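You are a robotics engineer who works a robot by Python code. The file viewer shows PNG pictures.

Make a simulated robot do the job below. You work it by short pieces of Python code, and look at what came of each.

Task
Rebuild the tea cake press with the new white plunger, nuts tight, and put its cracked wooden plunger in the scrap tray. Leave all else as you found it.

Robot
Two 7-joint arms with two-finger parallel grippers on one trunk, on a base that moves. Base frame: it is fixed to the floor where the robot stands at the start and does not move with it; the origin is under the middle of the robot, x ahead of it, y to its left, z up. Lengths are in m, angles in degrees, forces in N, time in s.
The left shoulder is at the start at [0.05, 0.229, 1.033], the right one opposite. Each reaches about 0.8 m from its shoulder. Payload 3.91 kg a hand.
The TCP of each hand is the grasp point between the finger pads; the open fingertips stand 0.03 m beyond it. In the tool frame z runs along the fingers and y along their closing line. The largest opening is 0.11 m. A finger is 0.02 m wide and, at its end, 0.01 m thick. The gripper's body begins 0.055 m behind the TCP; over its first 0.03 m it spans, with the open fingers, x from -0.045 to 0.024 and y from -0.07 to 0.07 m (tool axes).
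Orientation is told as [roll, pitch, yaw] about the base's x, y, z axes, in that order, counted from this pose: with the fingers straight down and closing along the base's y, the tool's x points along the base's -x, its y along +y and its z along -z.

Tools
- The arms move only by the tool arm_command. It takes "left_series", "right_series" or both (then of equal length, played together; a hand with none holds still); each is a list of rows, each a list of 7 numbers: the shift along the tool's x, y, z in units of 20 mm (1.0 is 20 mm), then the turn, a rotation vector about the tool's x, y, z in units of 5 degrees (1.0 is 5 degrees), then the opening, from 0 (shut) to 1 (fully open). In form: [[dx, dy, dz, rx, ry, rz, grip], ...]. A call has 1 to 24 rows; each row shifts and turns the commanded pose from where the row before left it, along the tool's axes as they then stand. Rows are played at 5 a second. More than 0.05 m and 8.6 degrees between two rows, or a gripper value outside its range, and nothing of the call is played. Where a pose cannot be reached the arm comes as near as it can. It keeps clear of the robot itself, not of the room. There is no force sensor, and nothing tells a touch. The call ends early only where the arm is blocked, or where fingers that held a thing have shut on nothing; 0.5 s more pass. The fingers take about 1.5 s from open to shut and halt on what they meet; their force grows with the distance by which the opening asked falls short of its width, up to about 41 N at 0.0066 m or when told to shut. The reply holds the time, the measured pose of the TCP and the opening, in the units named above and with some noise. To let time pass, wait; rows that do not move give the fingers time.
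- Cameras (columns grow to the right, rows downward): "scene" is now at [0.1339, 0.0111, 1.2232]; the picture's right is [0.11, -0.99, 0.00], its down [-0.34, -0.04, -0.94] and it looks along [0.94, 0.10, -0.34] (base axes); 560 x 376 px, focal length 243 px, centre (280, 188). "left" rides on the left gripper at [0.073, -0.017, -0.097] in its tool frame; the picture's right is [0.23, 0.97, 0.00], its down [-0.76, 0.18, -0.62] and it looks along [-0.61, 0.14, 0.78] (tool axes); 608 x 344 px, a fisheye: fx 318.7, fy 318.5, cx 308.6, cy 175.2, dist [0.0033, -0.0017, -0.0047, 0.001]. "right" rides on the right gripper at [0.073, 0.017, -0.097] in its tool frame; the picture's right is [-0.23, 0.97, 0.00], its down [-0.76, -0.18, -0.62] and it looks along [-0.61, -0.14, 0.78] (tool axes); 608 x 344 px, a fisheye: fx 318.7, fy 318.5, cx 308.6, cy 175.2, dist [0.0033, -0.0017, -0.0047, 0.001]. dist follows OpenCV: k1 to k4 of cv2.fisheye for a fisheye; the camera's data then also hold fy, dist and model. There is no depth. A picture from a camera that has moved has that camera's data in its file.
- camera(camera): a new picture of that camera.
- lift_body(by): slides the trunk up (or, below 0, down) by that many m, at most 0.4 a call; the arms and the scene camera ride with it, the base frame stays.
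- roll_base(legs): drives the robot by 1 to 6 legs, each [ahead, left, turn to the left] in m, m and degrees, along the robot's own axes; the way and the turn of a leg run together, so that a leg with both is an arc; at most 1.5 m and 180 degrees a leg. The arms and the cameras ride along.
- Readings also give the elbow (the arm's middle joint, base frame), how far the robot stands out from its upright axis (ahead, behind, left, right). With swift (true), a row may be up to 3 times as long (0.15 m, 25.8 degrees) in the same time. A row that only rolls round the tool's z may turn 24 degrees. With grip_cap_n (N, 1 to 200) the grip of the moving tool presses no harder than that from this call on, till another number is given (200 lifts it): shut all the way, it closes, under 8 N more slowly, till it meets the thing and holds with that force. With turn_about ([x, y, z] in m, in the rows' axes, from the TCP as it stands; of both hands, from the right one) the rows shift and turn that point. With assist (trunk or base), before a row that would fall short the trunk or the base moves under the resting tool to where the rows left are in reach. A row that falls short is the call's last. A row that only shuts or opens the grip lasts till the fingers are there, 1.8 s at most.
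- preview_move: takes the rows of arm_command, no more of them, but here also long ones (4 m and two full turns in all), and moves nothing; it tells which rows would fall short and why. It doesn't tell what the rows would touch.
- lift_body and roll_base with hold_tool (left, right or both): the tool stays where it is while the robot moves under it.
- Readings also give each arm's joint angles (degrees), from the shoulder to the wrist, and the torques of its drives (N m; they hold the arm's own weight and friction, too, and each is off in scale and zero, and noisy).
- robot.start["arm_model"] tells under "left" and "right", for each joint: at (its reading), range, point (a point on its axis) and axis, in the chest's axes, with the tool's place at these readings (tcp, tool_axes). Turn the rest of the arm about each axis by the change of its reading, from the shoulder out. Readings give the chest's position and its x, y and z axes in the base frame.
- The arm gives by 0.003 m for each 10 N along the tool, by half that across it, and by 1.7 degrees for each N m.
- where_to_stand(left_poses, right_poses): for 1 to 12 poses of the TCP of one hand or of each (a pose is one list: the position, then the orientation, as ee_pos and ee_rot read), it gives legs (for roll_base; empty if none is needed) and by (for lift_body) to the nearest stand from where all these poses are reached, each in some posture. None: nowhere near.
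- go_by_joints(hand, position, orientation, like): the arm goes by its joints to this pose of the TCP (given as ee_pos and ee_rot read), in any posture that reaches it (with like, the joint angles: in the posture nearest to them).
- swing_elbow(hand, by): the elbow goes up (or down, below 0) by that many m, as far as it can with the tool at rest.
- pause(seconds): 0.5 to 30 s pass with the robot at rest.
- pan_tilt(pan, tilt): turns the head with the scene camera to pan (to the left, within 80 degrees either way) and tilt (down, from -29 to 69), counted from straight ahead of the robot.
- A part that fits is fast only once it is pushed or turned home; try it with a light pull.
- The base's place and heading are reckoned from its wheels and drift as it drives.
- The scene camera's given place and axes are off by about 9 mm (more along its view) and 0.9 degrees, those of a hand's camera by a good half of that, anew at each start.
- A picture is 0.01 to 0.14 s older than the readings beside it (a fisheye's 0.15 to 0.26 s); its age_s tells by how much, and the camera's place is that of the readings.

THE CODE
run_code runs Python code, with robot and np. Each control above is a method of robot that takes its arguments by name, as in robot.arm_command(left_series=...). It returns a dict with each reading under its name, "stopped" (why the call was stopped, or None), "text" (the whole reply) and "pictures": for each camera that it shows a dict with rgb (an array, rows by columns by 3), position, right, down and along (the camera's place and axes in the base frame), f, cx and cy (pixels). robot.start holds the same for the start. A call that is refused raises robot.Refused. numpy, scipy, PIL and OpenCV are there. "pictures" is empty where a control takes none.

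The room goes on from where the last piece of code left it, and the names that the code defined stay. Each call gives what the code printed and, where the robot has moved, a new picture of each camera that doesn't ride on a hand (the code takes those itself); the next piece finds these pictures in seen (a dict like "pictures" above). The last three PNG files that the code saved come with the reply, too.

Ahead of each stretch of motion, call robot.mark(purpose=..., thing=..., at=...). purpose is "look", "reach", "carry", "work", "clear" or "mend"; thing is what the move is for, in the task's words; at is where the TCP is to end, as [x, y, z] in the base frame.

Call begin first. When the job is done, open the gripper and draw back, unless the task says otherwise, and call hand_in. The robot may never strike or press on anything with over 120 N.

Request:
begin()

```text
The code runs in /workdir/runs/start0.
time: 0.0
left_ee_pos: [0.353, 0.3823, 1.1063]
left_ee_rot: [0.0, 0.0, 0.0]
left_gripper_width: 0.1098
left_joint angles: [-2.7, 126.2, 24.9, 98.3, 129.9, -102.0, 21.8]
left_joint torques: [4.96, 7.34, 6.35, -2.31, 0.16, -0.03, 0.08]
left_elbow: [0.0779, 0.4733, 1.2225]
right_ee_pos: [0.4424, -0.0197, 1.0777]
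right_ee_rot: [0.0, 0.0, 0.1]
right_gripper_width: 0.1099
right_joint angles: [108.1, 11.1, -71.0, 77.1, -76.2, 115.2, -107.9]
right_joint torques: [12.29, 0.95, 5.53, -0.94, -0.07, 0.0, 0.13]
right_elbow: [0.3398, -0.2689, 1.134]
trunk travel left (down, up): [-0.253, 0.25]
robot x, y, heading: [0.0009, 0.0009, -0.3]
stands out: [0.487, 0.295, 0.546, 0.339]
chest position: [0.0003, 0.0003, 1.0331]
chest axes: [[1.0, 0.0, 0.0], [0.0, 1.0, 0.0], [0.0, 0.0, 1.0]]
head pan, tilt: [6.0, 19.8]
at 0 s; pictures: scene
```

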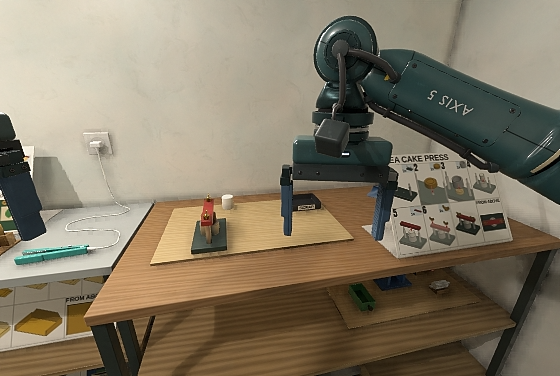

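```python
from PIL import Image
import cv2
print(robot.start.keys())
print(robot.start['arm_model'])
def save(p,name,scale=2,crop=None):
    im=Image.fromarray(p['rgb'])
    if crop: im=im.crop(crop)
    im=im.resize((int(im.width*scale),int(im.height*scale)),Image.LANCZOS)
    im.save(name)
P={}
for c in ['scene','left','right']:
    r=robot.camera(camera=c)
    P[c]=r['pictures'][c]
    print({k:v for k,v in P[c].items() if k!='rgb'})
    save(P[c],c+'.png',2.5)
```

```text
dict_keys(['stopped', 'text', 'time', 'left_ee_pos', 'left_ee_rot', 'left_gripper_width', 'left_joint angles', 'left_joint torques', 'left_elbow', 'right_ee_pos', 'right_ee_rot', 'right_gripper_width', 'right_joint angles', 'right_joint torques', 'right_elbow', 'trunk travel left (down, up)', 'robot x, y, heading', 'stands out', 'chest position', 'chest axes', 'head pan, tilt', 'pictures', 'arm_model'])
{'left': {'at': [-2.66, 126.2, 24.85, 98.33, 129.87, -101.99, 21.79], 'range': [[-66.0, 170.0], [-23.0, 147.0], [-147.0, 147.0], [2.0, 144.0], [-164.0, 164.0], [-115.0, 115.0], [-172.0, 172.0]], 'point': [[0.05, 0.1646, 0.0], [0.05, 0.229, 0.0], [0.0525, 0.304, 0.0549], [0.0769, 0.4742, 0.1888], [0.1673, 0.4546, 0.2213], [0.3527, 0.3807, 0.2638], [0.3527, 0.3807, 0.2088]], 'axis': [[0.0, -1.0, 0.0], [0.9989, 0.0, -0.0463], [-0.0274, -0.807, -0.5899], [0.3859, 0.5359, -0.7509], [-0.9084, 0.3626, -0.2081], [-0.3707, -0.9287, 0.0003], [-0.0002, 0.0005, 1.0]], 'slides': [False, False, False, False, False, False, False], 'tcp': [0.3527, 0.3806, 0.0738], 'tool_axes': [[-1.0, -0.0005, -0.0002], [-0.0005, 1.0, -0.0005], [0.0002, -0.0005, -1.0]]}, 'right': {'at': [108.14, 11.13, -70.99, 77.12, -76.18, 115.16, -107.89], 'range': [[-66.0, 170.0], [-23.0, 147.0], [-147.0, 147.0], [2.0, 144.0], [-164.0, 164.0],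 [-115.0, 115.0], [-172.0, 172.0]], 'point': [[0.05, -0.1646, 0.0], [0.05, -0.229, 0.0], [0.1367, -0.247, 0.0284], [0.3405, -0.2703, 0.102], [0.385, -0.1955, 0.1472], [0.4418, -0.0198, 0.2339], [0.4418, -0.0198, 0.1789]], 'axis': [[0.0, -1.0, 0.0], [0.3114, 0.0, -0.9503], [0.9324, -0.1931, 0.3055], [-0.3541, -0.3196, 0.8789], [0.278, 0.8613, 0.4253], [-0.9516, 0.3072, 0.0], [0.0001, 0.0001, -1.0]], 'slides': [False, False, False, False, False, False, False], 'tcp': [0.4418, -0.0198, 0.0439], 'tool_axes': [[-1.0, 0.0, -0.0001], [0.0, 1.0, 0.0001], [0.0001, 0.0001, -1.0]]}}
{'position': array([0.1339, 0.0111, 1.2232]), 'right': array([ 0.1051, -0.9945,  0.    ]), 'down': array([-0.3361, -0.0355, -0.9412]), 'along': array([ 0.9359,  0.0989, -0.338 ]), 'f': 242.9, 'cx': 280.0, 'cy': 188.0, 'age_s': 0.093}
{'position': array([0.2799, 0.3641, 1.2048]), 'right': array([-0.2271,  0.9738, -0.0023]), 'down': array([0.7615, 0.179 , 0.623 ]), 'along': array([ 0.6071,  0.1396, -0.7822]), 'f': 318.7, 'cx': 308.6, 'cy': 175.2, 'fy': 318.5, 'dist': array([ 0.0033, -0.0017, -0.0047,  0.001 ]), 'model': 'fisheye', 'age_s': 0.254}
{'position': array([ 0.3695, -0.0016,  1.1741]), 'right': array([0.2278, 0.9737, 0.0011]), 'down': array([ 0.7623, -0.1791,  0.622 ]), 'along': array([ 0.6059, -0.1408, -0.783 ]), 'f': 318.7, 'cx': 308.6, 'cy': 175.2, 'fy': 318.5, 'dist': array([ 0.0033, -0.0017, -0.0047,  0.001 ]), 'model': 'fisheye', 'age_s': 0.205}
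at 0 s; pictures: scene.png, left.png, right.png
```

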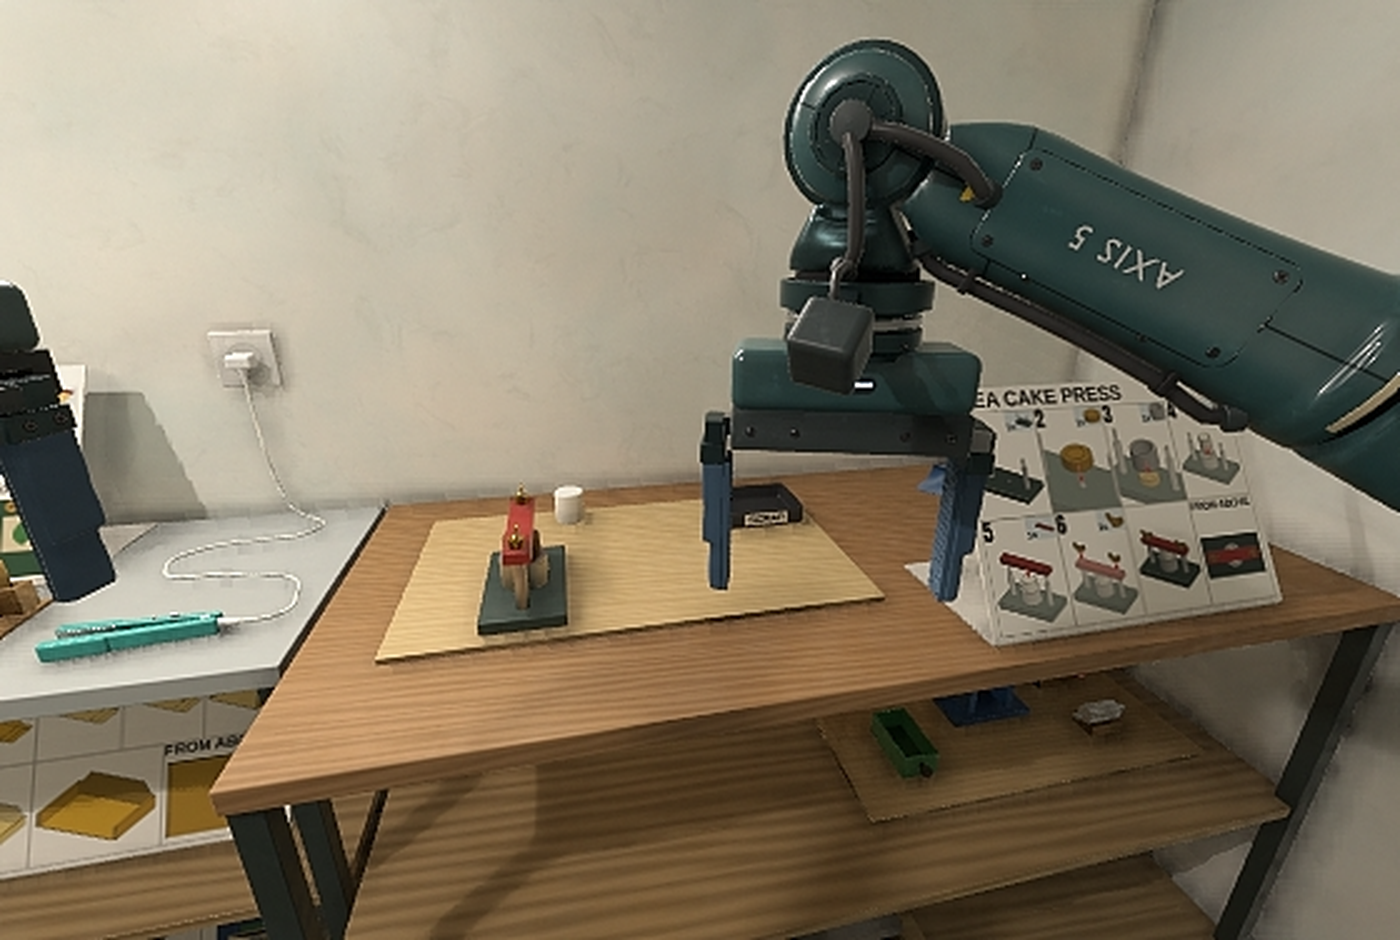

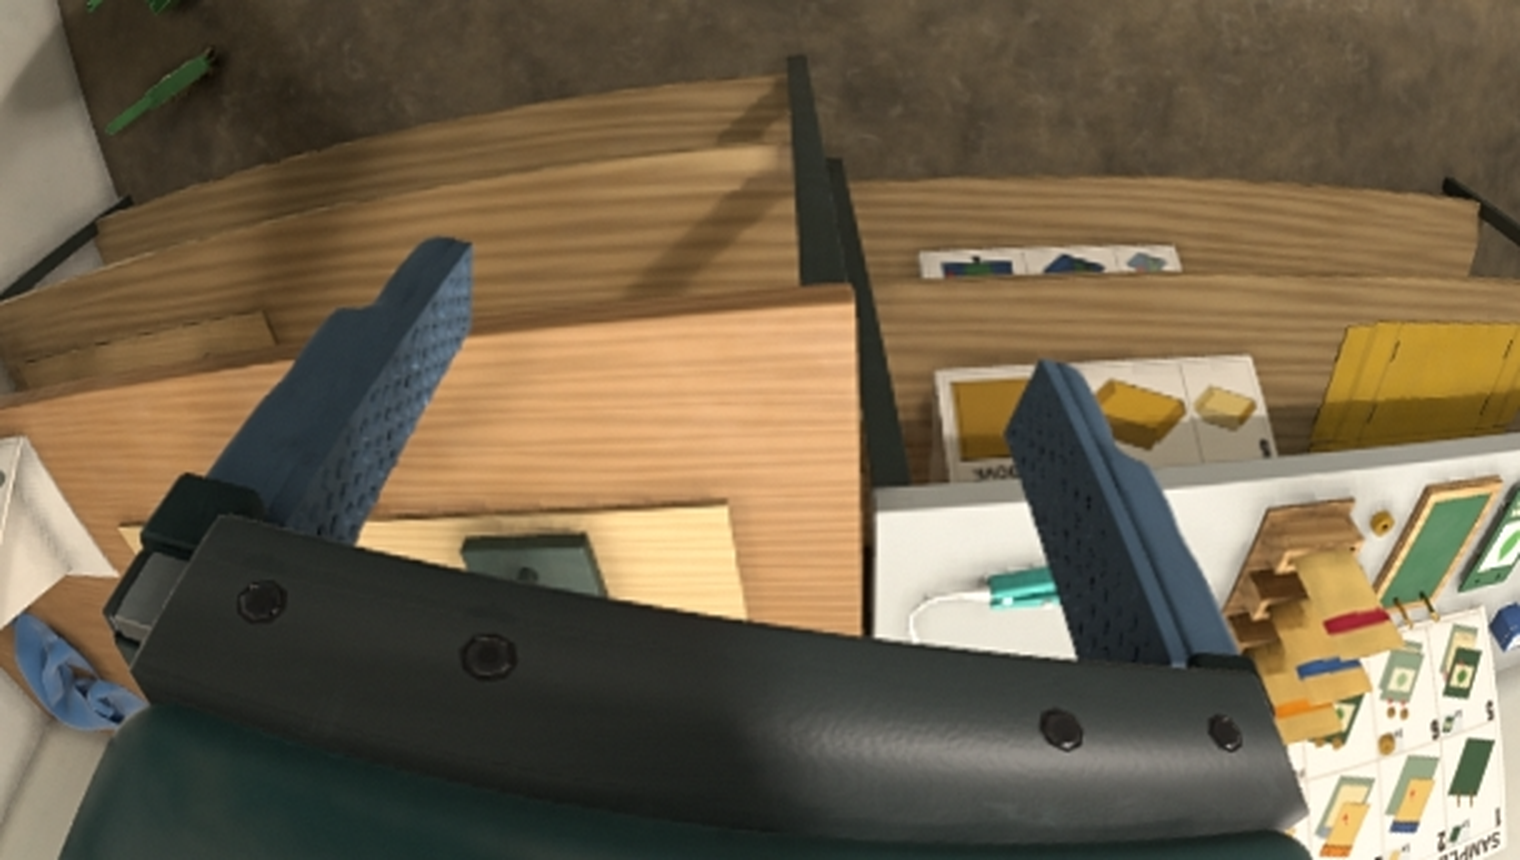

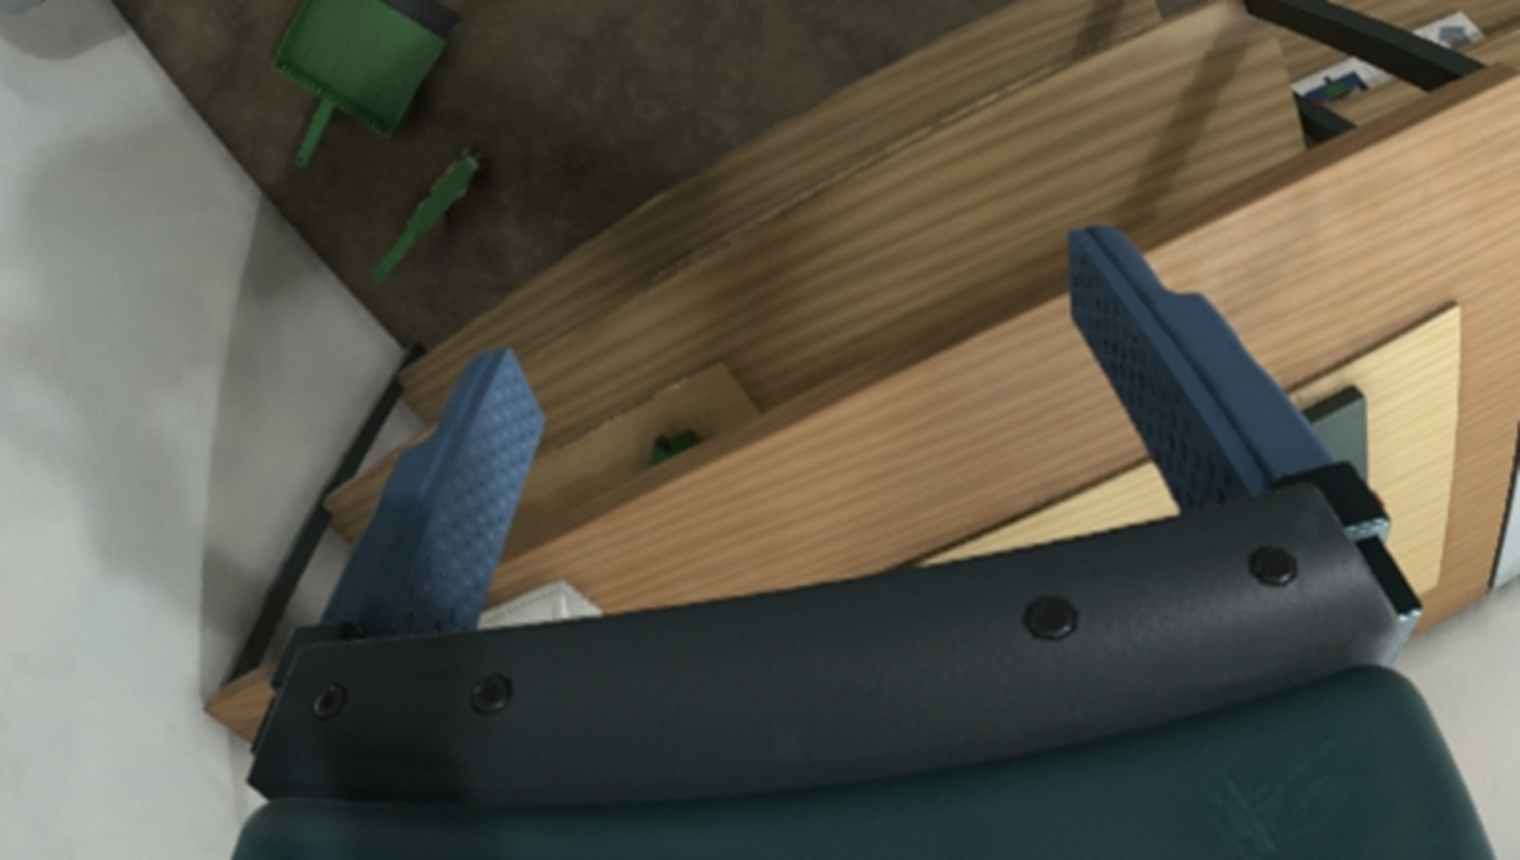

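```python
def stack(cam,n=8):
    ps=[robot.camera(camera=cam)['pictures'][cam] for i in range(n)]
    p=dict(ps[-1]); p['rgb']=np.mean([q['rgb'].astype(float) for q in ps],0).round().astype(np.uint8)
    return p
S0=stack('scene')
save(S0,'a.png',8,(375,140,525,270))
save(S0,'b.png',10,(180,180,260,265))
save(S0,'c.png',8,(270,180,350,225))
```

```text
at 0 s; pictures: a.png, b.png, c.png
```

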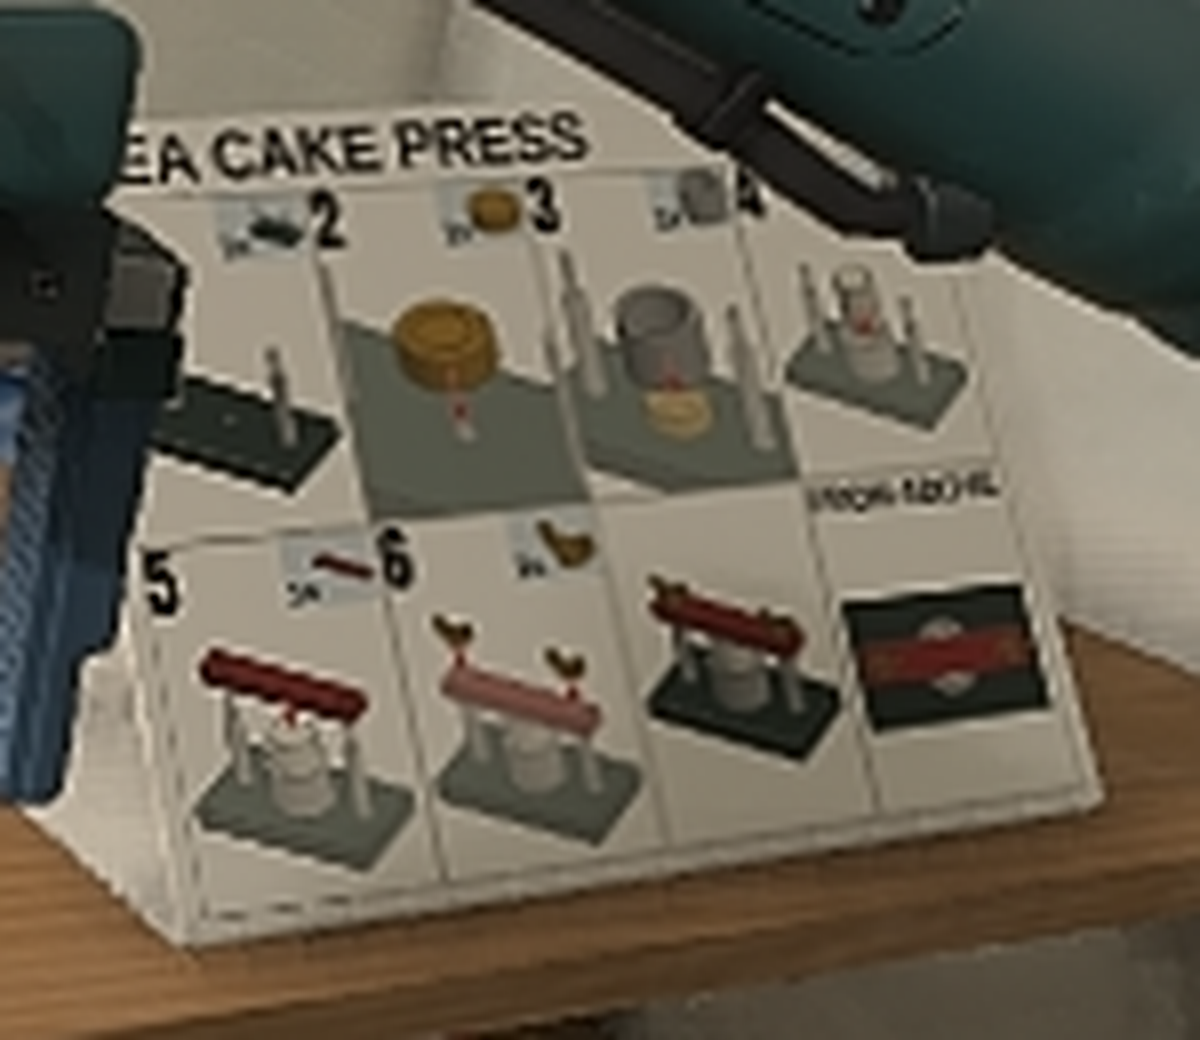

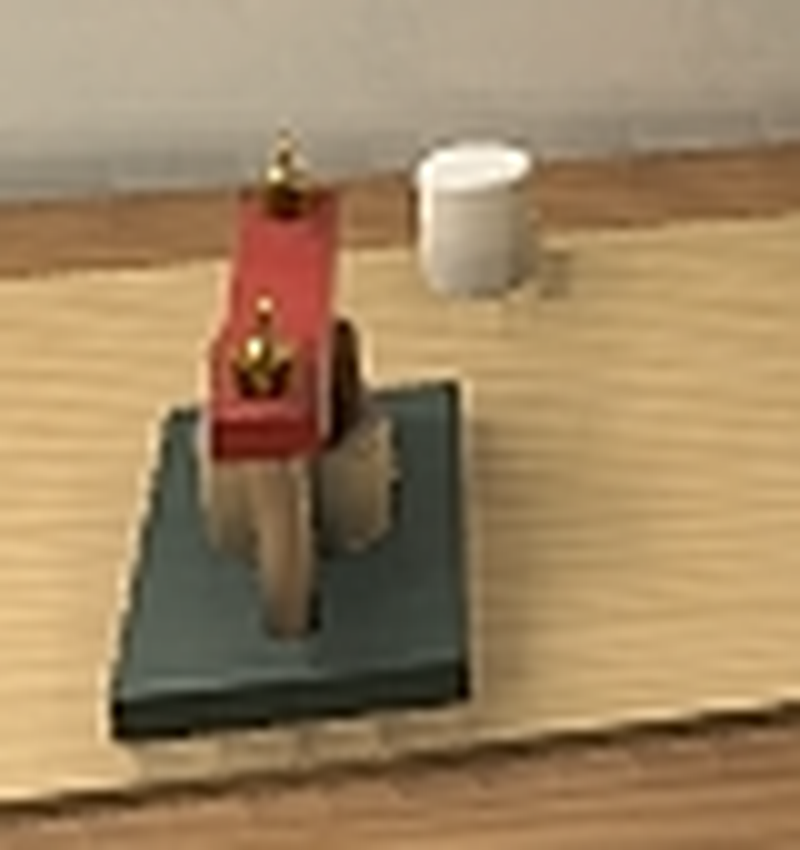

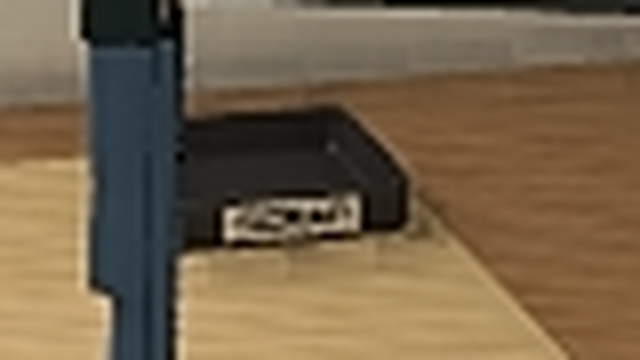

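```python
from scipy.spatial.transform import Rotation as Rot
def ray(p,u,v):
    if p.get('model')=='fisheye':
        K=np.array([[p['f'],0,p['cx']],[0,p['fy'],p['cy']],[0,0,1]])
        xy=cv2.fisheye.undistortPoints(np.array([[[u,v]]],float),K,np.array(p['dist'],float))[0,0]
    else:
        xy=np.array([(u-p['cx'])/p['f'],(v-p['cy'])/p['f']])
    d=xy[0]*np.array(p['right'])+xy[1]*np.array(p['down'])+np.array(p['along'])
    return np.array(p['position']),d/np.linalg.norm(d)
def proj(p,X):
    X=np.atleast_2d(X)-np.array(p['position'])
    x=X@np.array(p['right']);y=X@np.array(p['down']);z=X@np.array(p['along'])
    if p.get('model')=='fisheye':
        r=np.hypot(x,y);th=np.arctan2(r,z);k=p['dist']
        td=th*(1+k[0]*th**2+k[1]*th**4+k[2]*th**6+k[3]*th**8)
        return np.c_[p['cx']+p['f']*td*x/r,p['cy']+p['fy']*td*y/r]
    return np.c_[p['cx']+p['f']*x/z,p['cy']+p['f']*y/z]
def tri(obs):
    A=np.zeros((3,3));b=np.zeros(3);rs=[]
    for p,u,v in obs:
        o,d=ray(p,u,v);M=np.eye(3)-np.outer(d,d);A+=M;b+=M@o;rs.append((o,d))
    X=np.linalg.solve(A,b)
    return X,[round(float(np.linalg.norm(np.cross(X-o,d))),4) for o,d in rs]
def onz(p,u,v,z):
    o,d=ray(p,u,v);return o+d*(z-o[2])/d[2]
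np.set_printoptions(precision=4,suppress=True)
print('mat FL',tri([(P['scene'],376/2.5,660/2.5),(P['left'],726/2.5,503/2.5),(P['right'],1457/2.5,305/2.5)]))
print('table FL',tri([(P['scene'],213/2.5,793/2.5),(P['left'],853/2.5,303/2.5)]))
print('base FL top',tri([(P['scene'],478/2.5,625/2.5),(P['left'],588/2.5,545/2.5),(P['right'],1365/2.5,400/2.5)]))
```

```text
mat FL (array([0.6492, 0.4187, 0.8053]), [0.0031, 0.0029, 0.0012])
table FL (array([0.4851, 0.4625, 0.7922]), [0.0046, 0.0046])
base FL top (array([0.7012, 0.3282, 0.8209]), [0.0016, 0.0007, 0.0011])
at 0 s; pictures: none, as the robot has not moved
```

```python
s=S0
zt=0.803
for n,(u,v,z) in dict(matFL=(150.4,264,zt),matFR=(353.5,239,zt),matBL=(174,208.5,zt),tabFL=(85,317,0.8),tabBL=(154,202,0.8),tabFR=(559,242,.8),
   baseFL=(191.2,253.8,zt),baseFR=(226.7,250,zt),baseBRtop=(225.8,218.2,zt+.016),baseBLtop=(196.7,221,zt+.016),plunger=(227.5,208,zt),trayFR=(320.8,208.3,zt),cardFL=(398,258,0.8),cardFR=(512,240.5,0.8),post=(209,242.5,zt+.016)).items():
    print(n,onz(s,u-.5,v-.5,z))
for z in [0.88,0.9,0.92]:
    print(z,onz(s,206,218,z),onz(s,208,200,z))
```

```text
matFL [0.6505 0.4246 0.803 ]
matFR [ 0.8406 -0.1522  0.803 ]
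matBL [1.0058 0.5491 0.803 ]
tabFL [0.4749 0.4569 0.8   ]
tabBL [1.0691 0.6778 0.8   ]
tabFR [ 0.8963 -0.8031  0.8   ]
baseFL [0.7076 0.3346 0.803 ]
baseFR [0.7373 0.2373 0.803 ]
baseBRtop [0.911  0.2953 0.819 ]
baseBLtop [0.8785 0.3921 0.819 ]
plunger [1.0341 0.3292 0.803 ]
trayFR [ 1.0721 -0.0588  0.803 ]
cardFL [ 0.7545 -0.2623  0.8   ]
cardFR [ 0.8902 -0.6608  0.8   ]
post [0.7471 0.2945 0.819 ]
0.88 [0.7855 0.3114 0.88  ] [0.9266 0.3609 0.88  ]
0.9 [0.7475 0.2939 0.9   ] [0.8805 0.3406 0.9   ]
0.92 [0.7095 0.2764 0.92  ] [0.8343 0.3202 0.92  ]
at 0 s; pictures: none, as the robot has not moved
```

```python
poses=[[0.7475,0.294,0.93,0,0,18],[0.8805,0.3406,0.93,0,0,18],[0.8805,0.3406,0.98,0,0,18]]
for kw in [dict(right_poses=poses),dict(left_poses=poses),dict(right_poses=poses+[[1.034,0.329,0.86,0,0,18],[1.09,0.0,0.87,0,0,18]]),dict(left_poses=poses+[[1.034,0.329,0.86,0,0,18]]),dict(left_poses=poses,right_poses=poses)]:
    try:
        r=robot.where_to_stand(**kw);print(r['text'])
    except Exception as e: print(e)
```

```text
legs: [[0.225, 0.225, 0.0], [0.0, 0.0, 60.0]]
by: 0.0
legs: [[0.3, 0.0, 0.0], [0.0, 0.0, -15.0]]
by: 0.1
legs: [[0.3, 0.0, 0.0], [0.0, 0.0, 90.0]]
by: 0.0
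legs: [[0.3, 0.0, 0.0], [0.0, 0.0, -60.0]]
by: 0.0
legs: None
by: None
at 0 s; pictures: scene
```

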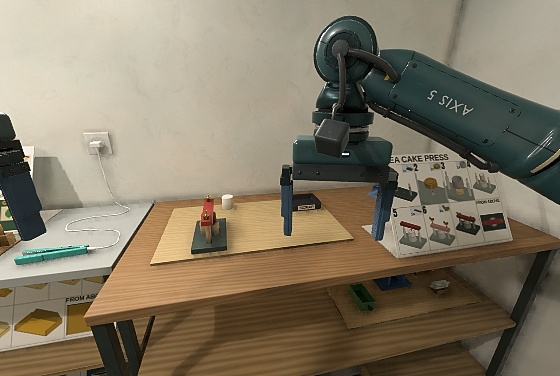

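```python
robot.mark(purpose="look",thing="floor and shelves in front of the table",at=[0.4424,-0.0197,1.0777])
r=robot.pan_tilt(pan=15,tilt=58)
print(r['text'])
S1=stack('scene',4)
save(S1,'a.png',2.5)
```

```text
time: 1.4
left_ee_pos: [0.353, 0.3823, 1.1063]
left_ee_rot: [0.0, 0.0, 0.0]
left_gripper_width: 0.1098
left_joint angles: [-2.7, 126.2, 24.9, 98.3, 129.9, -102.0, 21.8]
left_joint torques: [5.13, 7.16, 6.21, -2.16, 0.16, -0.03, 0.06]
left_elbow: [0.0779, 0.4733, 1.2225]
right_ee_pos: [0.4424, -0.0197, 1.0777]
right_ee_rot: [0.0, 0.0, 0.1]
right_gripper_width: 0.1099
right_joint angles: [108.1, 11.1, -71.0, 77.1, -76.2, 115.2, -107.9]
right_joint torques: [11.98, 0.63, 5.94, -1.39, -0.06, -0.02, 0.11]
right_elbow: [0.3398, -0.2689, 1.134]
trunk travel left (down, up): [-0.253, 0.25]
robot x, y, heading: [0.0009, 0.0009, -0.3]
stands out: [0.487, 0.295, 0.546, 0.339]
chest position: [0.0003, 0.0003, 1.0331]
chest axes: [[1.0, 0.0, 0.0], [0.0, 1.0, 0.0], [0.0, 0.0, 1.0]]
head pan, tilt: [15.0, 58.0]
at 1 s; pictures: scene, a.png
```

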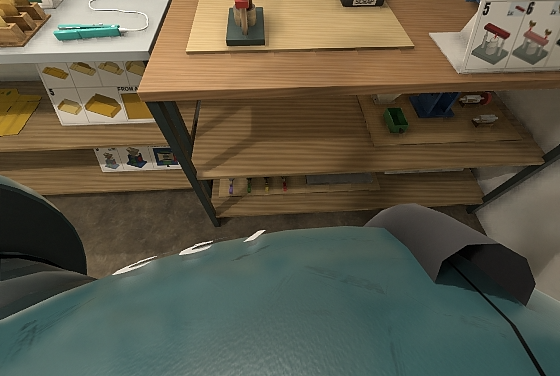

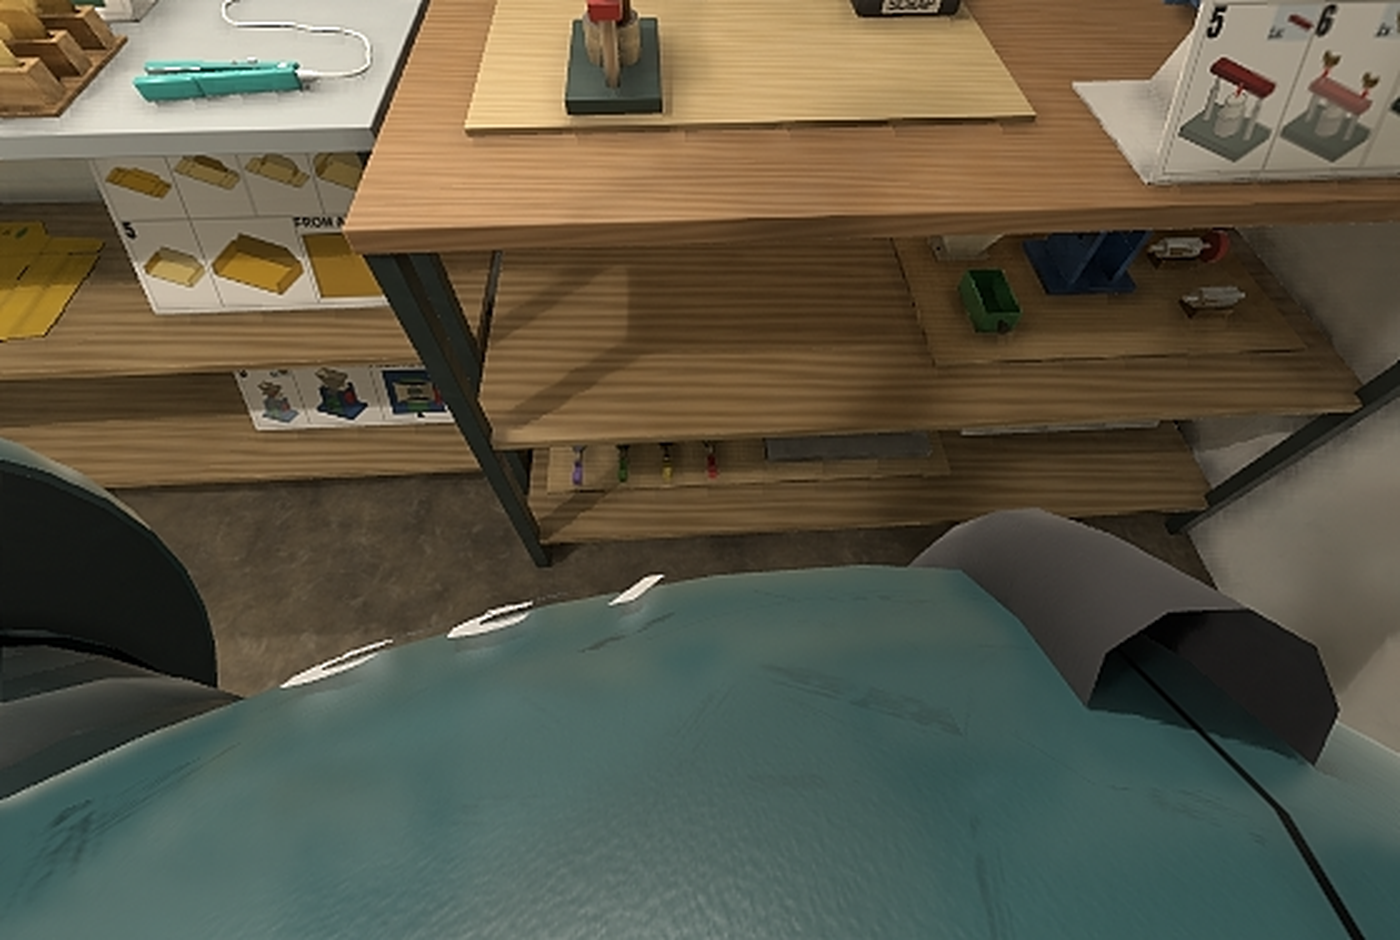

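```python
a=onz(S1,545/2.5-.5,566/2.5-.5,0);b=onz(S1,1175/2.5-.5,533/2.5-.5,0);print(a,b)
e1=onz(S1,346/2.5-.5,231/2.5-.5,0.8);e2=onz(S1,1390/2.5-.5,198/2.5-.5,0.8);print(e1,e2,np.degrees(np.arctan2(e2[0]-e1[0],e1[1]-e2[1])))
th=np.radians(18.3);N=np.array([np.cos(th),np.sin(th),0]);T=np.array([-np.sin(th),np.cos(th),0])
print(a@N,b@N,e1@N,e2@N)
print('shelf low',tri([(S1,541/2.5,541/2.5),(P['left'],789/2.5,73/2.5)]))
print('shelf mid',tri([(S1,491/2.5,446/2.5),(P['left'],792/2.5,145/2.5)]))
print('foot',tri([(S1,545/2.5,566/2.5),(P['left'],797/2.5,56/2.5)]))
AM=robot.start['arm_model']
def fk(h,q,full=False):
    m=AM[h];R=np.eye(3);t=np.zeros(3);pts=[];axs=[]
    for i in range(7):
        p=np.array(m['point'][i]);ax=np.array(m['axis'][i]);ax=ax/np.linalg.norm(ax)
        pts.append(R@p+t);axs.append(R@ax)
        Ri=Rot.from_rotvec(ax*np.radians(q[i]-m['at'][i])).as_matrix()
        t=t+R@(p-Ri@p);R=R@Ri
    pos=R@np.array(m['tcp'])+t;Rt=R@np.array(m['tool_axes']).T
    return (pos,Rt,np.array(pts),np.array(axs)) if full else (pos,Rt)
R0=np.diag([-1.,1,-1])
def rpy2R(rpy): return Rot.from_euler('xyz',rpy,degrees=True).as_matrix()@R0
def R2rpy(R): return Rot.from_matrix(R@R0.T).as_euler('xyz',degrees=True)
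for h in ['left','right']:
    q=list(AM[h]['at']);q[3]=2
    pos,Rt,pts,axs=fk(h,q,True);print(np.linalg.norm(pts[5]-pts[1]))
    print(fk(h,[0,0,0,0,0,0,0],True))
```

```text
[0.4981 0.4572 0.    ] [ 0.9124 -0.8028  0.    ]
[0.489  0.4645 0.8   ] [ 0.7957 -0.4891  0.8   ] 17.829904331648272
0.6165010088791596 0.6141377618138795 0.6100720733107957 0.6018539723717932
shelf low (array([0.5061, 0.4395, 0.1091]), [0.0014, 0.0014])
shelf mid (array([0.5083, 0.4394, 0.431 ]), [0.0046, 0.0046])
foot (array([ 0.4988,  0.4527, -0.0004]), [0.0026, 0.0026])
0.6106475817007234
(array([ 0.0501,  0.2291, -0.8   ]), array([[-1.    ,  0.    ,  0.0003],
       [ 0.    ,  1.    ,  0.    ],
       [-0.0003,  0.    , -1.    ]]), array([[ 0.05  ,  0.1646,  0.    ],
       [ 0.05  ,  0.229 ,  0.    ],
       [ 0.05  ,  0.2291, -0.093 ],
       [ 0.07  ,  0.229 , -0.31  ],
       [ 0.0501,  0.229 , -0.406 ],
       [ 0.0501,  0.2291, -0.61  ],
       [ 0.0501,  0.2291, -0.665 ]]), array([[ 0.    , -1.    ,  0.    ],
       [ 1.    ,  0.    ,  0.0001],
       [-0.0002,  0.0001,  1.    ],
       [ 0.    , -1.    , -0.    ],
       [-0.0003, -0.    ,  1.    ],
       [-0.    , -1.    , -0.0001],
       [-0.0003, -0.    ,  1.    ]]))
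0.6106210471507171
(array([ 0.0502, -0.229 , -0.8   ]), array([[-1.    , -0.0001,  0.0002],
       [-0.0001,  1.    ,  0.    ],
       [-0.0002,  0.    , -1.    ]]), array([[ 0.05  , -0.1646,  0.    ],
       [ 0.05  , -0.229 ,  0.    ],
       [ 0.05  , -0.2291, -0.093 ],
       [ 0.07  , -0.229 , -0.31  ],
       [ 0.0501, -0.2291, -0.406 ],
       [ 0.0502, -0.229 , -0.61  ],
       [ 0.0502, -0.229 , -0.665 ]]), array([[ 0.    , -1.    ,  0.    ],
       [-1.    ,  0.    , -0.0001],
       [ 0.    , -0.0001, -1.    ],
       [ 0.    , -1.    ,  0.    ],
       [ 0.0001, -0.0001, -1.    ],
       [ 0.0001, -1.    ,  0.    ],
       [ 0.0002,  0.    , -1.    ]]))
at 1 s; pictures: none, as the robot has not moved
```

```python
def W(n,t,z): return n*N+t*T+np.array([0,0,z])
for nn,tt in [(0.98,-0.016),(1.02,-0.016),(1.05,-0.016),(1.07,-0.016),(1.088,-0.016),(1.11,-0.016),(1.13,-0.016),(1.05,-0.33),(1.08,-0.33)]:
    r=robot.where_to_stand(right_poses=[list(W(nn,tt,0.86))+[0,0,18]])
    if r['legs']:
        l=np.array(r['legs']).sum(0);print(nn,tt,r['legs'],r['by'],'n',round(l[:2]@N[:2],3),'t',round(l[:2]@T[:2],3))
    else: print(nn,tt,r['legs'])
```

```text
0.98 -0.016 [[0.225, 0.225, 0.0], [0.0, 0.0, 60.0]] 0.0 n 0.284 t 0.143
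1.02 -0.016 [[0.3, 0.0, 0.0], [0.0, 0.0, 90.0]] 0.0 n 0.285 t -0.094
1.05 -0.016 [[0.3, 0.0, 0.0], [0.0, 0.0, 90.0]] 0.0 n 0.285 t -0.094
1.07 -0.016 [[0.3, 0.0, 0.0], [0.0, 0.0, 90.0]] 0.0 n 0.285 t -0.094
1.088 -0.016 [[0.3, 0.0, 0.0], [0.0, 0.0, 90.0]] 0.0 n 0.285 t -0.094
1.11 -0.016 None
1.13 -0.016 None
1.05 -0.33 [[0.375, -0.225, 0.0], [0.0, 0.0, 90.0]] 0.0 n 0.285 t -0.331
1.08 -0.33 [[0.375, -0.225, 0.0], [0.0, 0.0, 90.0]] 0.0 n 0.285 t -0.331
at 1 s; pictures: scene
```

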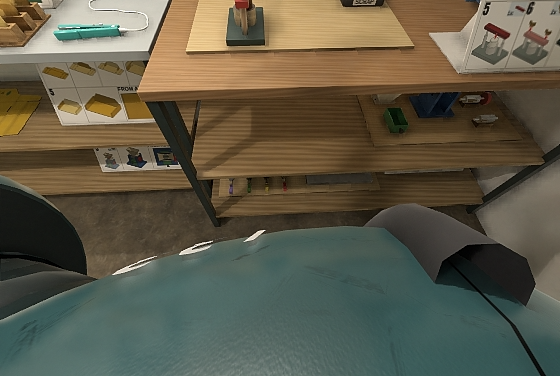

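```python
goal=W(0.288,-0.015,0)[:2];hd=np.radians(55.5)
h0=np.radians(-0.3);dth=hd-h0
a=-(h0+dth/2);u=np.array([[np.cos(a),-np.sin(a)],[np.sin(a),np.cos(a)]])@goal/(np.sin(dth/2)/(dth/2))
print(goal,u)
robot.mark(purpose="reach",thing="tea cake press",at=[0.545,0.43,1.078])
r=robot.roll_base(legs=[[float(u[0]),float(u[1]),float(np.degrees(dth))]])
print(r['text'])
robot.mark(purpose="look",thing="tea cake press",at=list(r['right_ee_pos']))
r=robot.pan_tilt(pan=-48,tilt=35)
S2=stack('scene',6)
save(S2,'a.png',2.5)
```

```text
[0.2781 0.0762] [ 0.2932 -0.0638]
time: 4.5
left_ee_pos: [0.1427, 0.5844, 1.1068]
left_ee_rot: [0.0, 0.1, 57.8]
left_gripper_width: 0.1098
left_joint angles: [-2.6, 126.2, 24.9, 98.3, 129.9, -102.0, 21.8]
left_joint torques: [4.68, 7.53, 6.33, -2.22, 0.1, -0.06, 0.06]
left_elbow: [-0.0843, 0.4023, 1.2214]
right_ee_pos: [0.5296, 0.4463, 1.0766]
right_ee_rot: [0.0, -0.1, 57.8]
right_gripper_width: 0.1099
right_joint angles: [108.2, 11.1, -71.0, 77.1, -76.2, 115.2, -107.9]
right_joint torques: [12.04, 1.46, 5.75, -0.49, -0.05, -0.04, 0.14]
right_elbow: [0.6891, 0.227, 1.1327]
trunk travel left (down, up): [-0.253, 0.25]
robot x, y, heading: [0.2779, 0.0838, 57.8]
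stands out: [0.486, 0.295, 0.546, 0.339]
chest position: [0.2763, 0.0832, 1.0332]
chest axes: [[0.5334, 0.8459, 0.0003], [-0.8459, 0.5334, 0.0002], [0.0, -0.0004, 1.0]]
head pan, tilt: [15.0, 58.0]
at 6 s; pictures: scene, a.png
```

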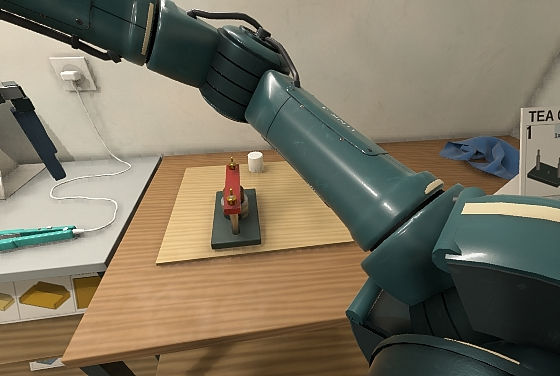

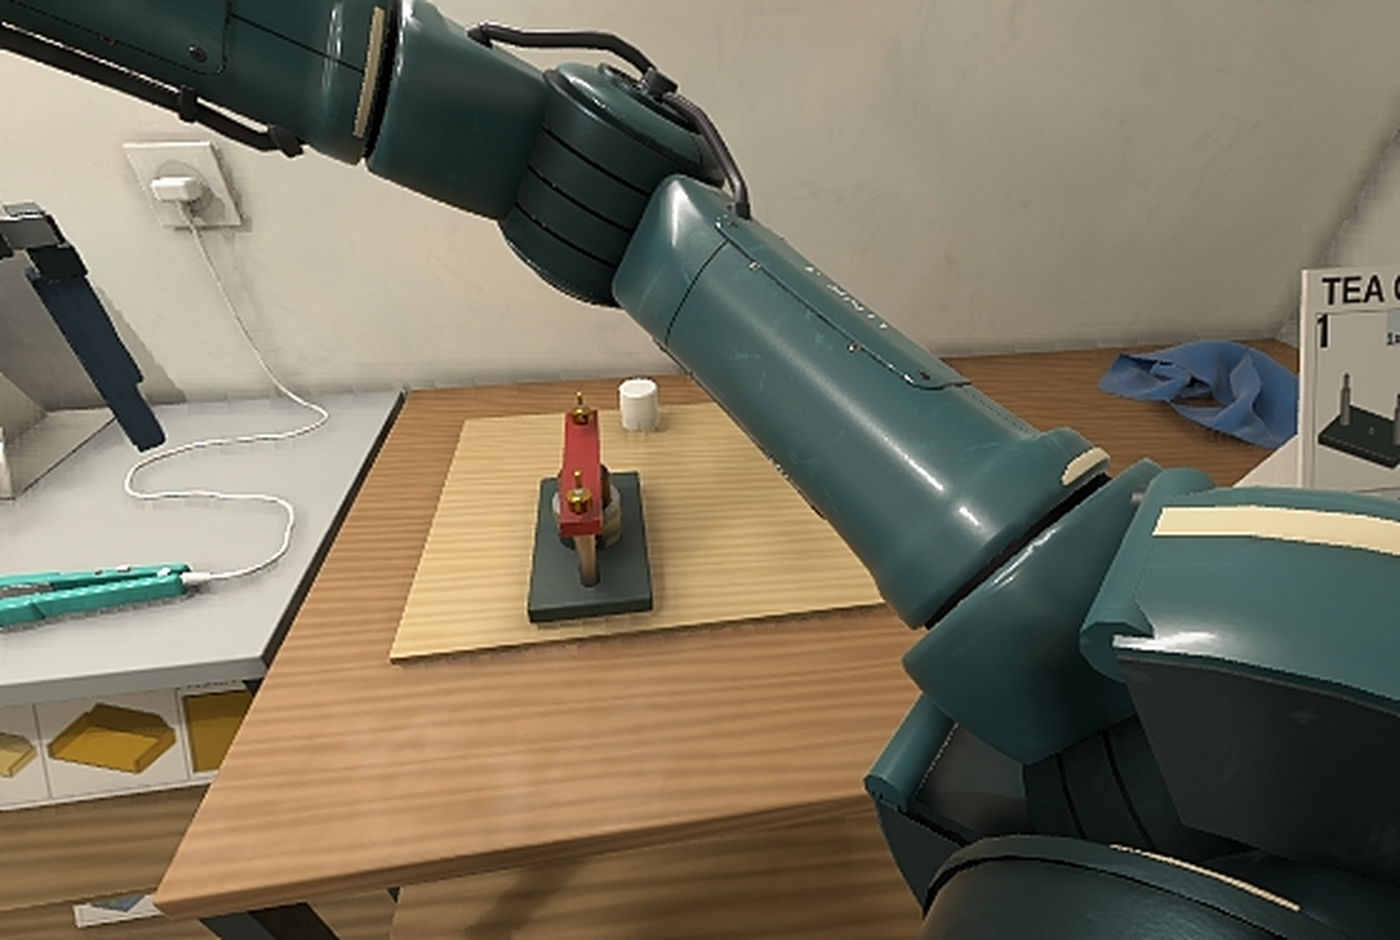

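```python
print({k:v for k,v in S2.items() if k!='rgb'})
save(S2,'a.png',10,(195,145,285,255))
R2=stack('right',4);save(R2,'b.png',2.5)
```

```text
{'position': array([0.39  , 0.1251, 1.1959]), 'right': array([ 0.1704, -0.9854,  0.    ]), 'down': array([-0.5655, -0.0978, -0.8189]), 'along': array([ 0.8069,  0.1396, -0.5739]), 'f': 242.9, 'cx': 280.0, 'cy': 188.0, 'age_s': 0.085}
at 6 s; pictures: a.png, b.png
```

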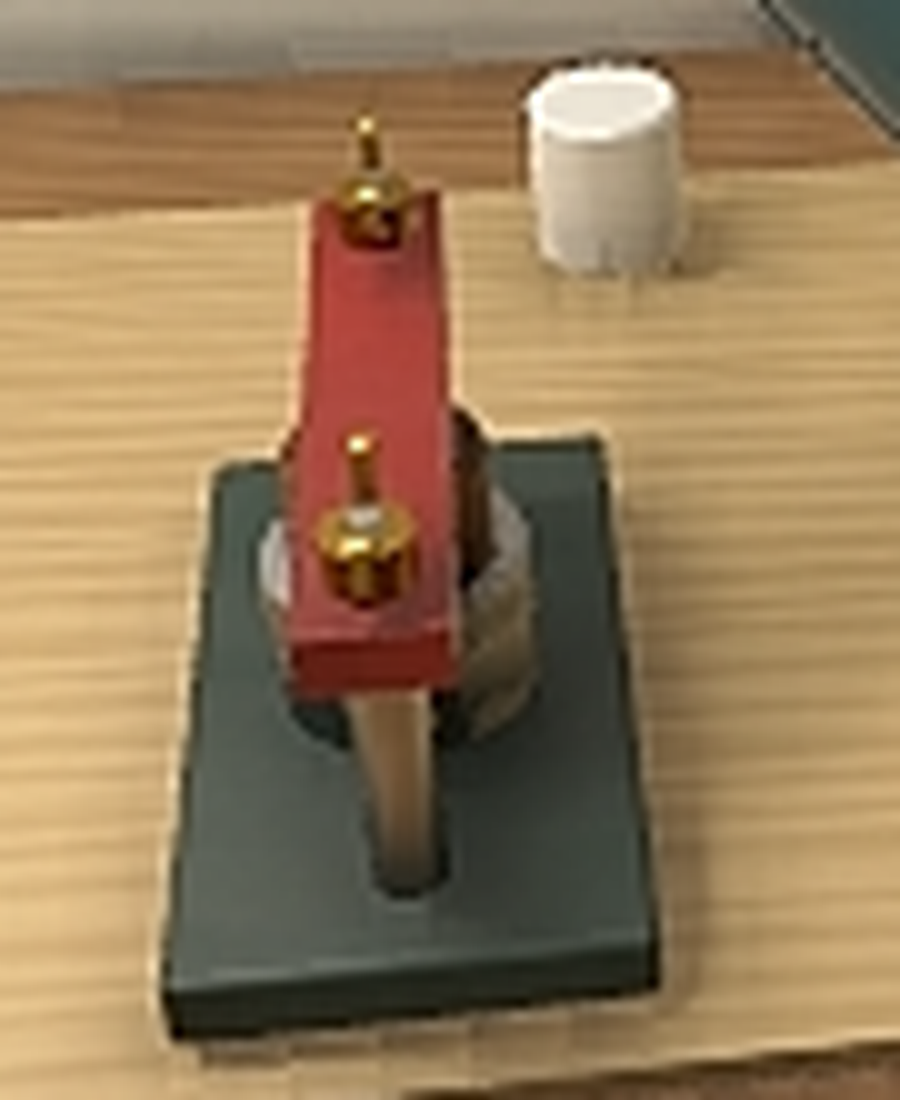

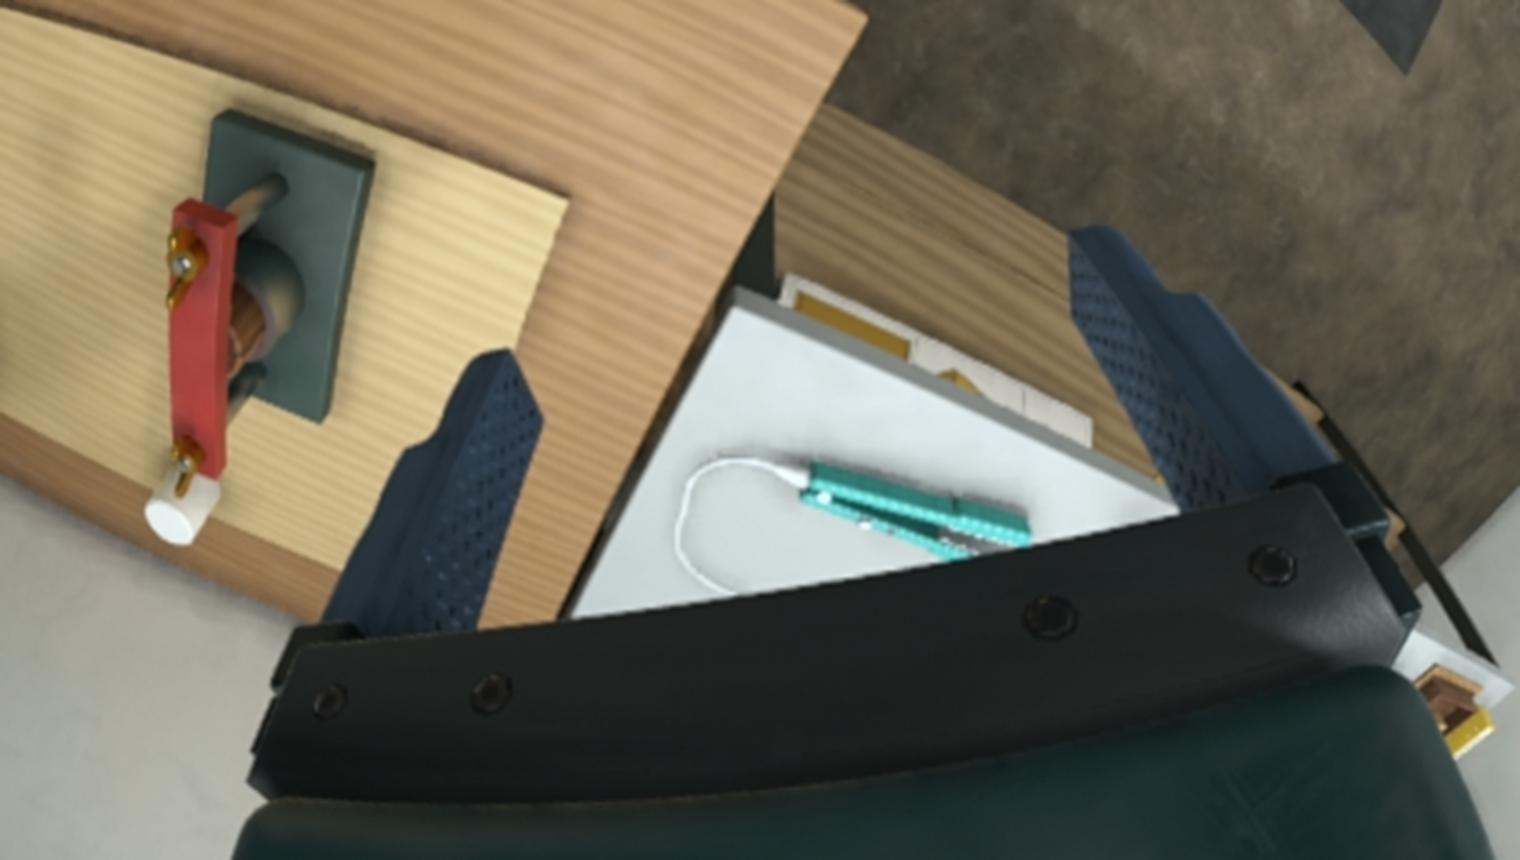

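```python
def s2(u,v): return (S2,195+u/10-.5,145+v/10-.5)
def r2(u,v): return (R2,u/2.5-.5,v/2.5-.5)
for n,o in dict(near=[s2(365,517),r2(182,264)],far=[s2(373,180),r2(184,466)],baseFL=[s2(165,992),r2(364,167)],baseFR=[s2(657,940),r2(213,120)],baseBL=[s2(215,465),r2(319,421)],
  white=[s2(603,103),r2(168,522)],mat=[(S2,391/2.5-.5,659/2.5-.5),r2(569,202)],barFL=[s2(290,640),r2(222,224)],barFR=[s2(450,630),r2(175,208)],barBL=[s2(313,198),r2(215,478)]).items():
    X,e=tri(o);print(n,X,e,round(X@N,4),round(X@T,4))
st=robot.camera(camera='right');print(st['text'])
```

```text
near [0.7456 0.2852 0.9069] [0.0041, 0.0041] 0.7975 0.0367
far [0.8705 0.3261 0.9091] [0.0045, 0.0045] 0.9289 0.0363
baseFL [0.7018 0.3238 0.8146] [0.0023, 0.0023] 0.768 0.087
baseFR [0.7399 0.2292 0.8081] [0.0016, 0.0016] 0.7744 -0.0147
baseBL [0.8678 0.3788 0.8221] [0.0034, 0.0034] 0.9428 0.0872
white [1.0295 0.3145 0.8505] [0.004, 0.004] 1.0762 -0.0247
mat [0.6535 0.4218 0.7954] [0.0004, 0.0004] 0.7529 0.1953
barFL [0.7209 0.2928 0.8957] [0.0034, 0.0034] 0.7764 0.0516
barFR [0.7333 0.2652 0.8923] [0.0031, 0.0031] 0.7795 0.0215
barBL [0.8759 0.3444 0.8995] [0.0044, 0.0044] 0.9398 0.052
taken
at 6 s; pictures: none, as the robot has not moved
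```

```python
from scipy.spatial.transform import Slerp
ST={'r':r}
LOG=[]
def meas(h='right'):
    r=ST['r'];return np.array(r[h+'_ee_pos'],float),rpy2R(r[h+'_ee_rot'])
CMD={h:[*meas(h),1.0] for h in ['left','right']}
def path(wps,h='right',v=0.03,w=8.0,start=None):
    # wps: (pos,R or rpy,opening in m[,v]) ; straight pieces
    p,R,g=start or CMD[h];out=[]
    for wp in wps:
        p1=np.array(wp[0],float);R1=np.array(wp[1],float);R1=rpy2R(R1) if R1.ndim==1 else R1
        g1=g if wp[2] is None else min(1,wp[2]/0.11);vv=wp[3] if len(wp)>3 else v
        rv=Rot.from_matrix(R.T@R1).as_rotvec()
        n=max(1,int(np.ceil(np.linalg.norm(p1-p)/vv-1e-6)),int(np.ceil(np.degrees(np.linalg.norm(rv))/w-1e-6)))
        for i in range(1,n+1):
            s=i/n;out.append((p+(p1-p)*s,R@Rot.from_rotvec(rv*s).as_matrix(),g+(g1-g)*s))
        p,R,g=p1,R1,g1
    return out
def rows(ps,h='right'):
    p,R,g=CMD[h];out=[]
    for p1,R1,g1 in ps:
        d=R.T@(p1-p)/0.02;rv=np.degrees(Rot.from_matrix(R.T@R1).as_rotvec())/5
        out.append([float(round(x,6)) for x in [*d,*rv,np.clip(g1,0,1)]]);p,R=p1,R1
    return out
def show(h='right'):
    r=ST['r'];p,R=meas(h)
    print('t',r['time'],'stop',r['stopped'],'pos',p,'rot',r[h+'_ee_rot'],'w',r[h+'_gripper_width'],'| err mm',np.round((p-CMD[h][0])*1000,1),'deg',np.round(np.degrees(Rot.from_matrix(R@CMD[h][1].T).as_rotvec()),2))
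    print('   q',r[h+'_joint angles'],'tq',r[h+'_joint torques'],'elb',r[h+'_elbow'],'chest',r['chest position'])
def play(ps,h='right',quiet=False,**kw):
    for i in range(0,len(ps),24):
        ch=ps[i:i+24]
        r=robot.arm_command(**{h+'_series':rows(ch,h)},**kw);ST['r']=r;CMD[h]=list(ch[-1]);LOG.append(r)
        if r['stopped']:
            print('STOPPED',r['text']);break
    if not quiet: show(h)
    return r
def prev(ps,h='right'):
    k=int(np.ceil(len(ps)/23));q=ps[k-1::k]
    if q[-1] is not ps[-1]: q.append(ps[-1])
    print(robot.preview_move(**{h+'_series':rows(q,h)})['text'])
def shot(name=None,n=5,h='right',scale=2.5):
    p=stack(h,n);p['tcp']=meas(h);p['w']=ST['r'][h+'_gripper_width']
    if name: save(p,name,scale)
    return p
ps=path([(W(0.79,0.115,1.0),[0,0,-71.7],0.08)])
print(len(ps));prev(ps)
prev(path([(W(0.79,0.115,1.0),[0,0,-71.7],0.08),(W(0.7975,0.037,0.97),[0,0,-161.7],0.05)]))
```

```text
17
every row is in reach
every row is in reach
at 6 s; pictures: scene
```

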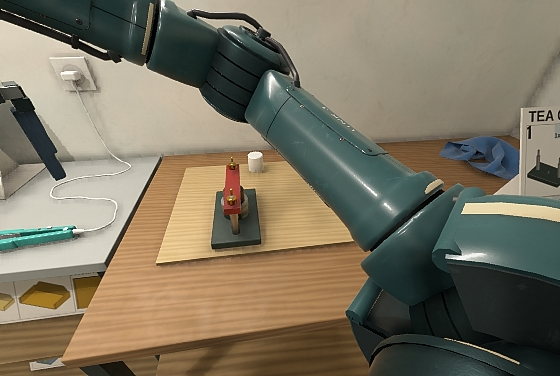

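```python
robot.mark(purpose="reach",thing="near nut",at=[0.7456,0.2852,0.935])
play(ps)
R3=shot('a.png')
```

```text
t 10.0 stop None pos [0.7137 0.3586 0.9997] rot [-0.4, -0.1, -71.7] w 0.0803 | err mm [-0.2  1.4 -0.3] deg [-0.22  0.35 -0.  ]
   q [122.1, 44.1, -106.1, 94.1, -66.7, 95.4, -2.7] tq [10.43, -1.97, 6.13, -2.3, -0.12, 0.14, 0.07] elb [0.7773, 0.0686, 1.1523] chest [0.2766, 0.0836, 1.0331]
at 10 s; pictures: scene, a.png
```

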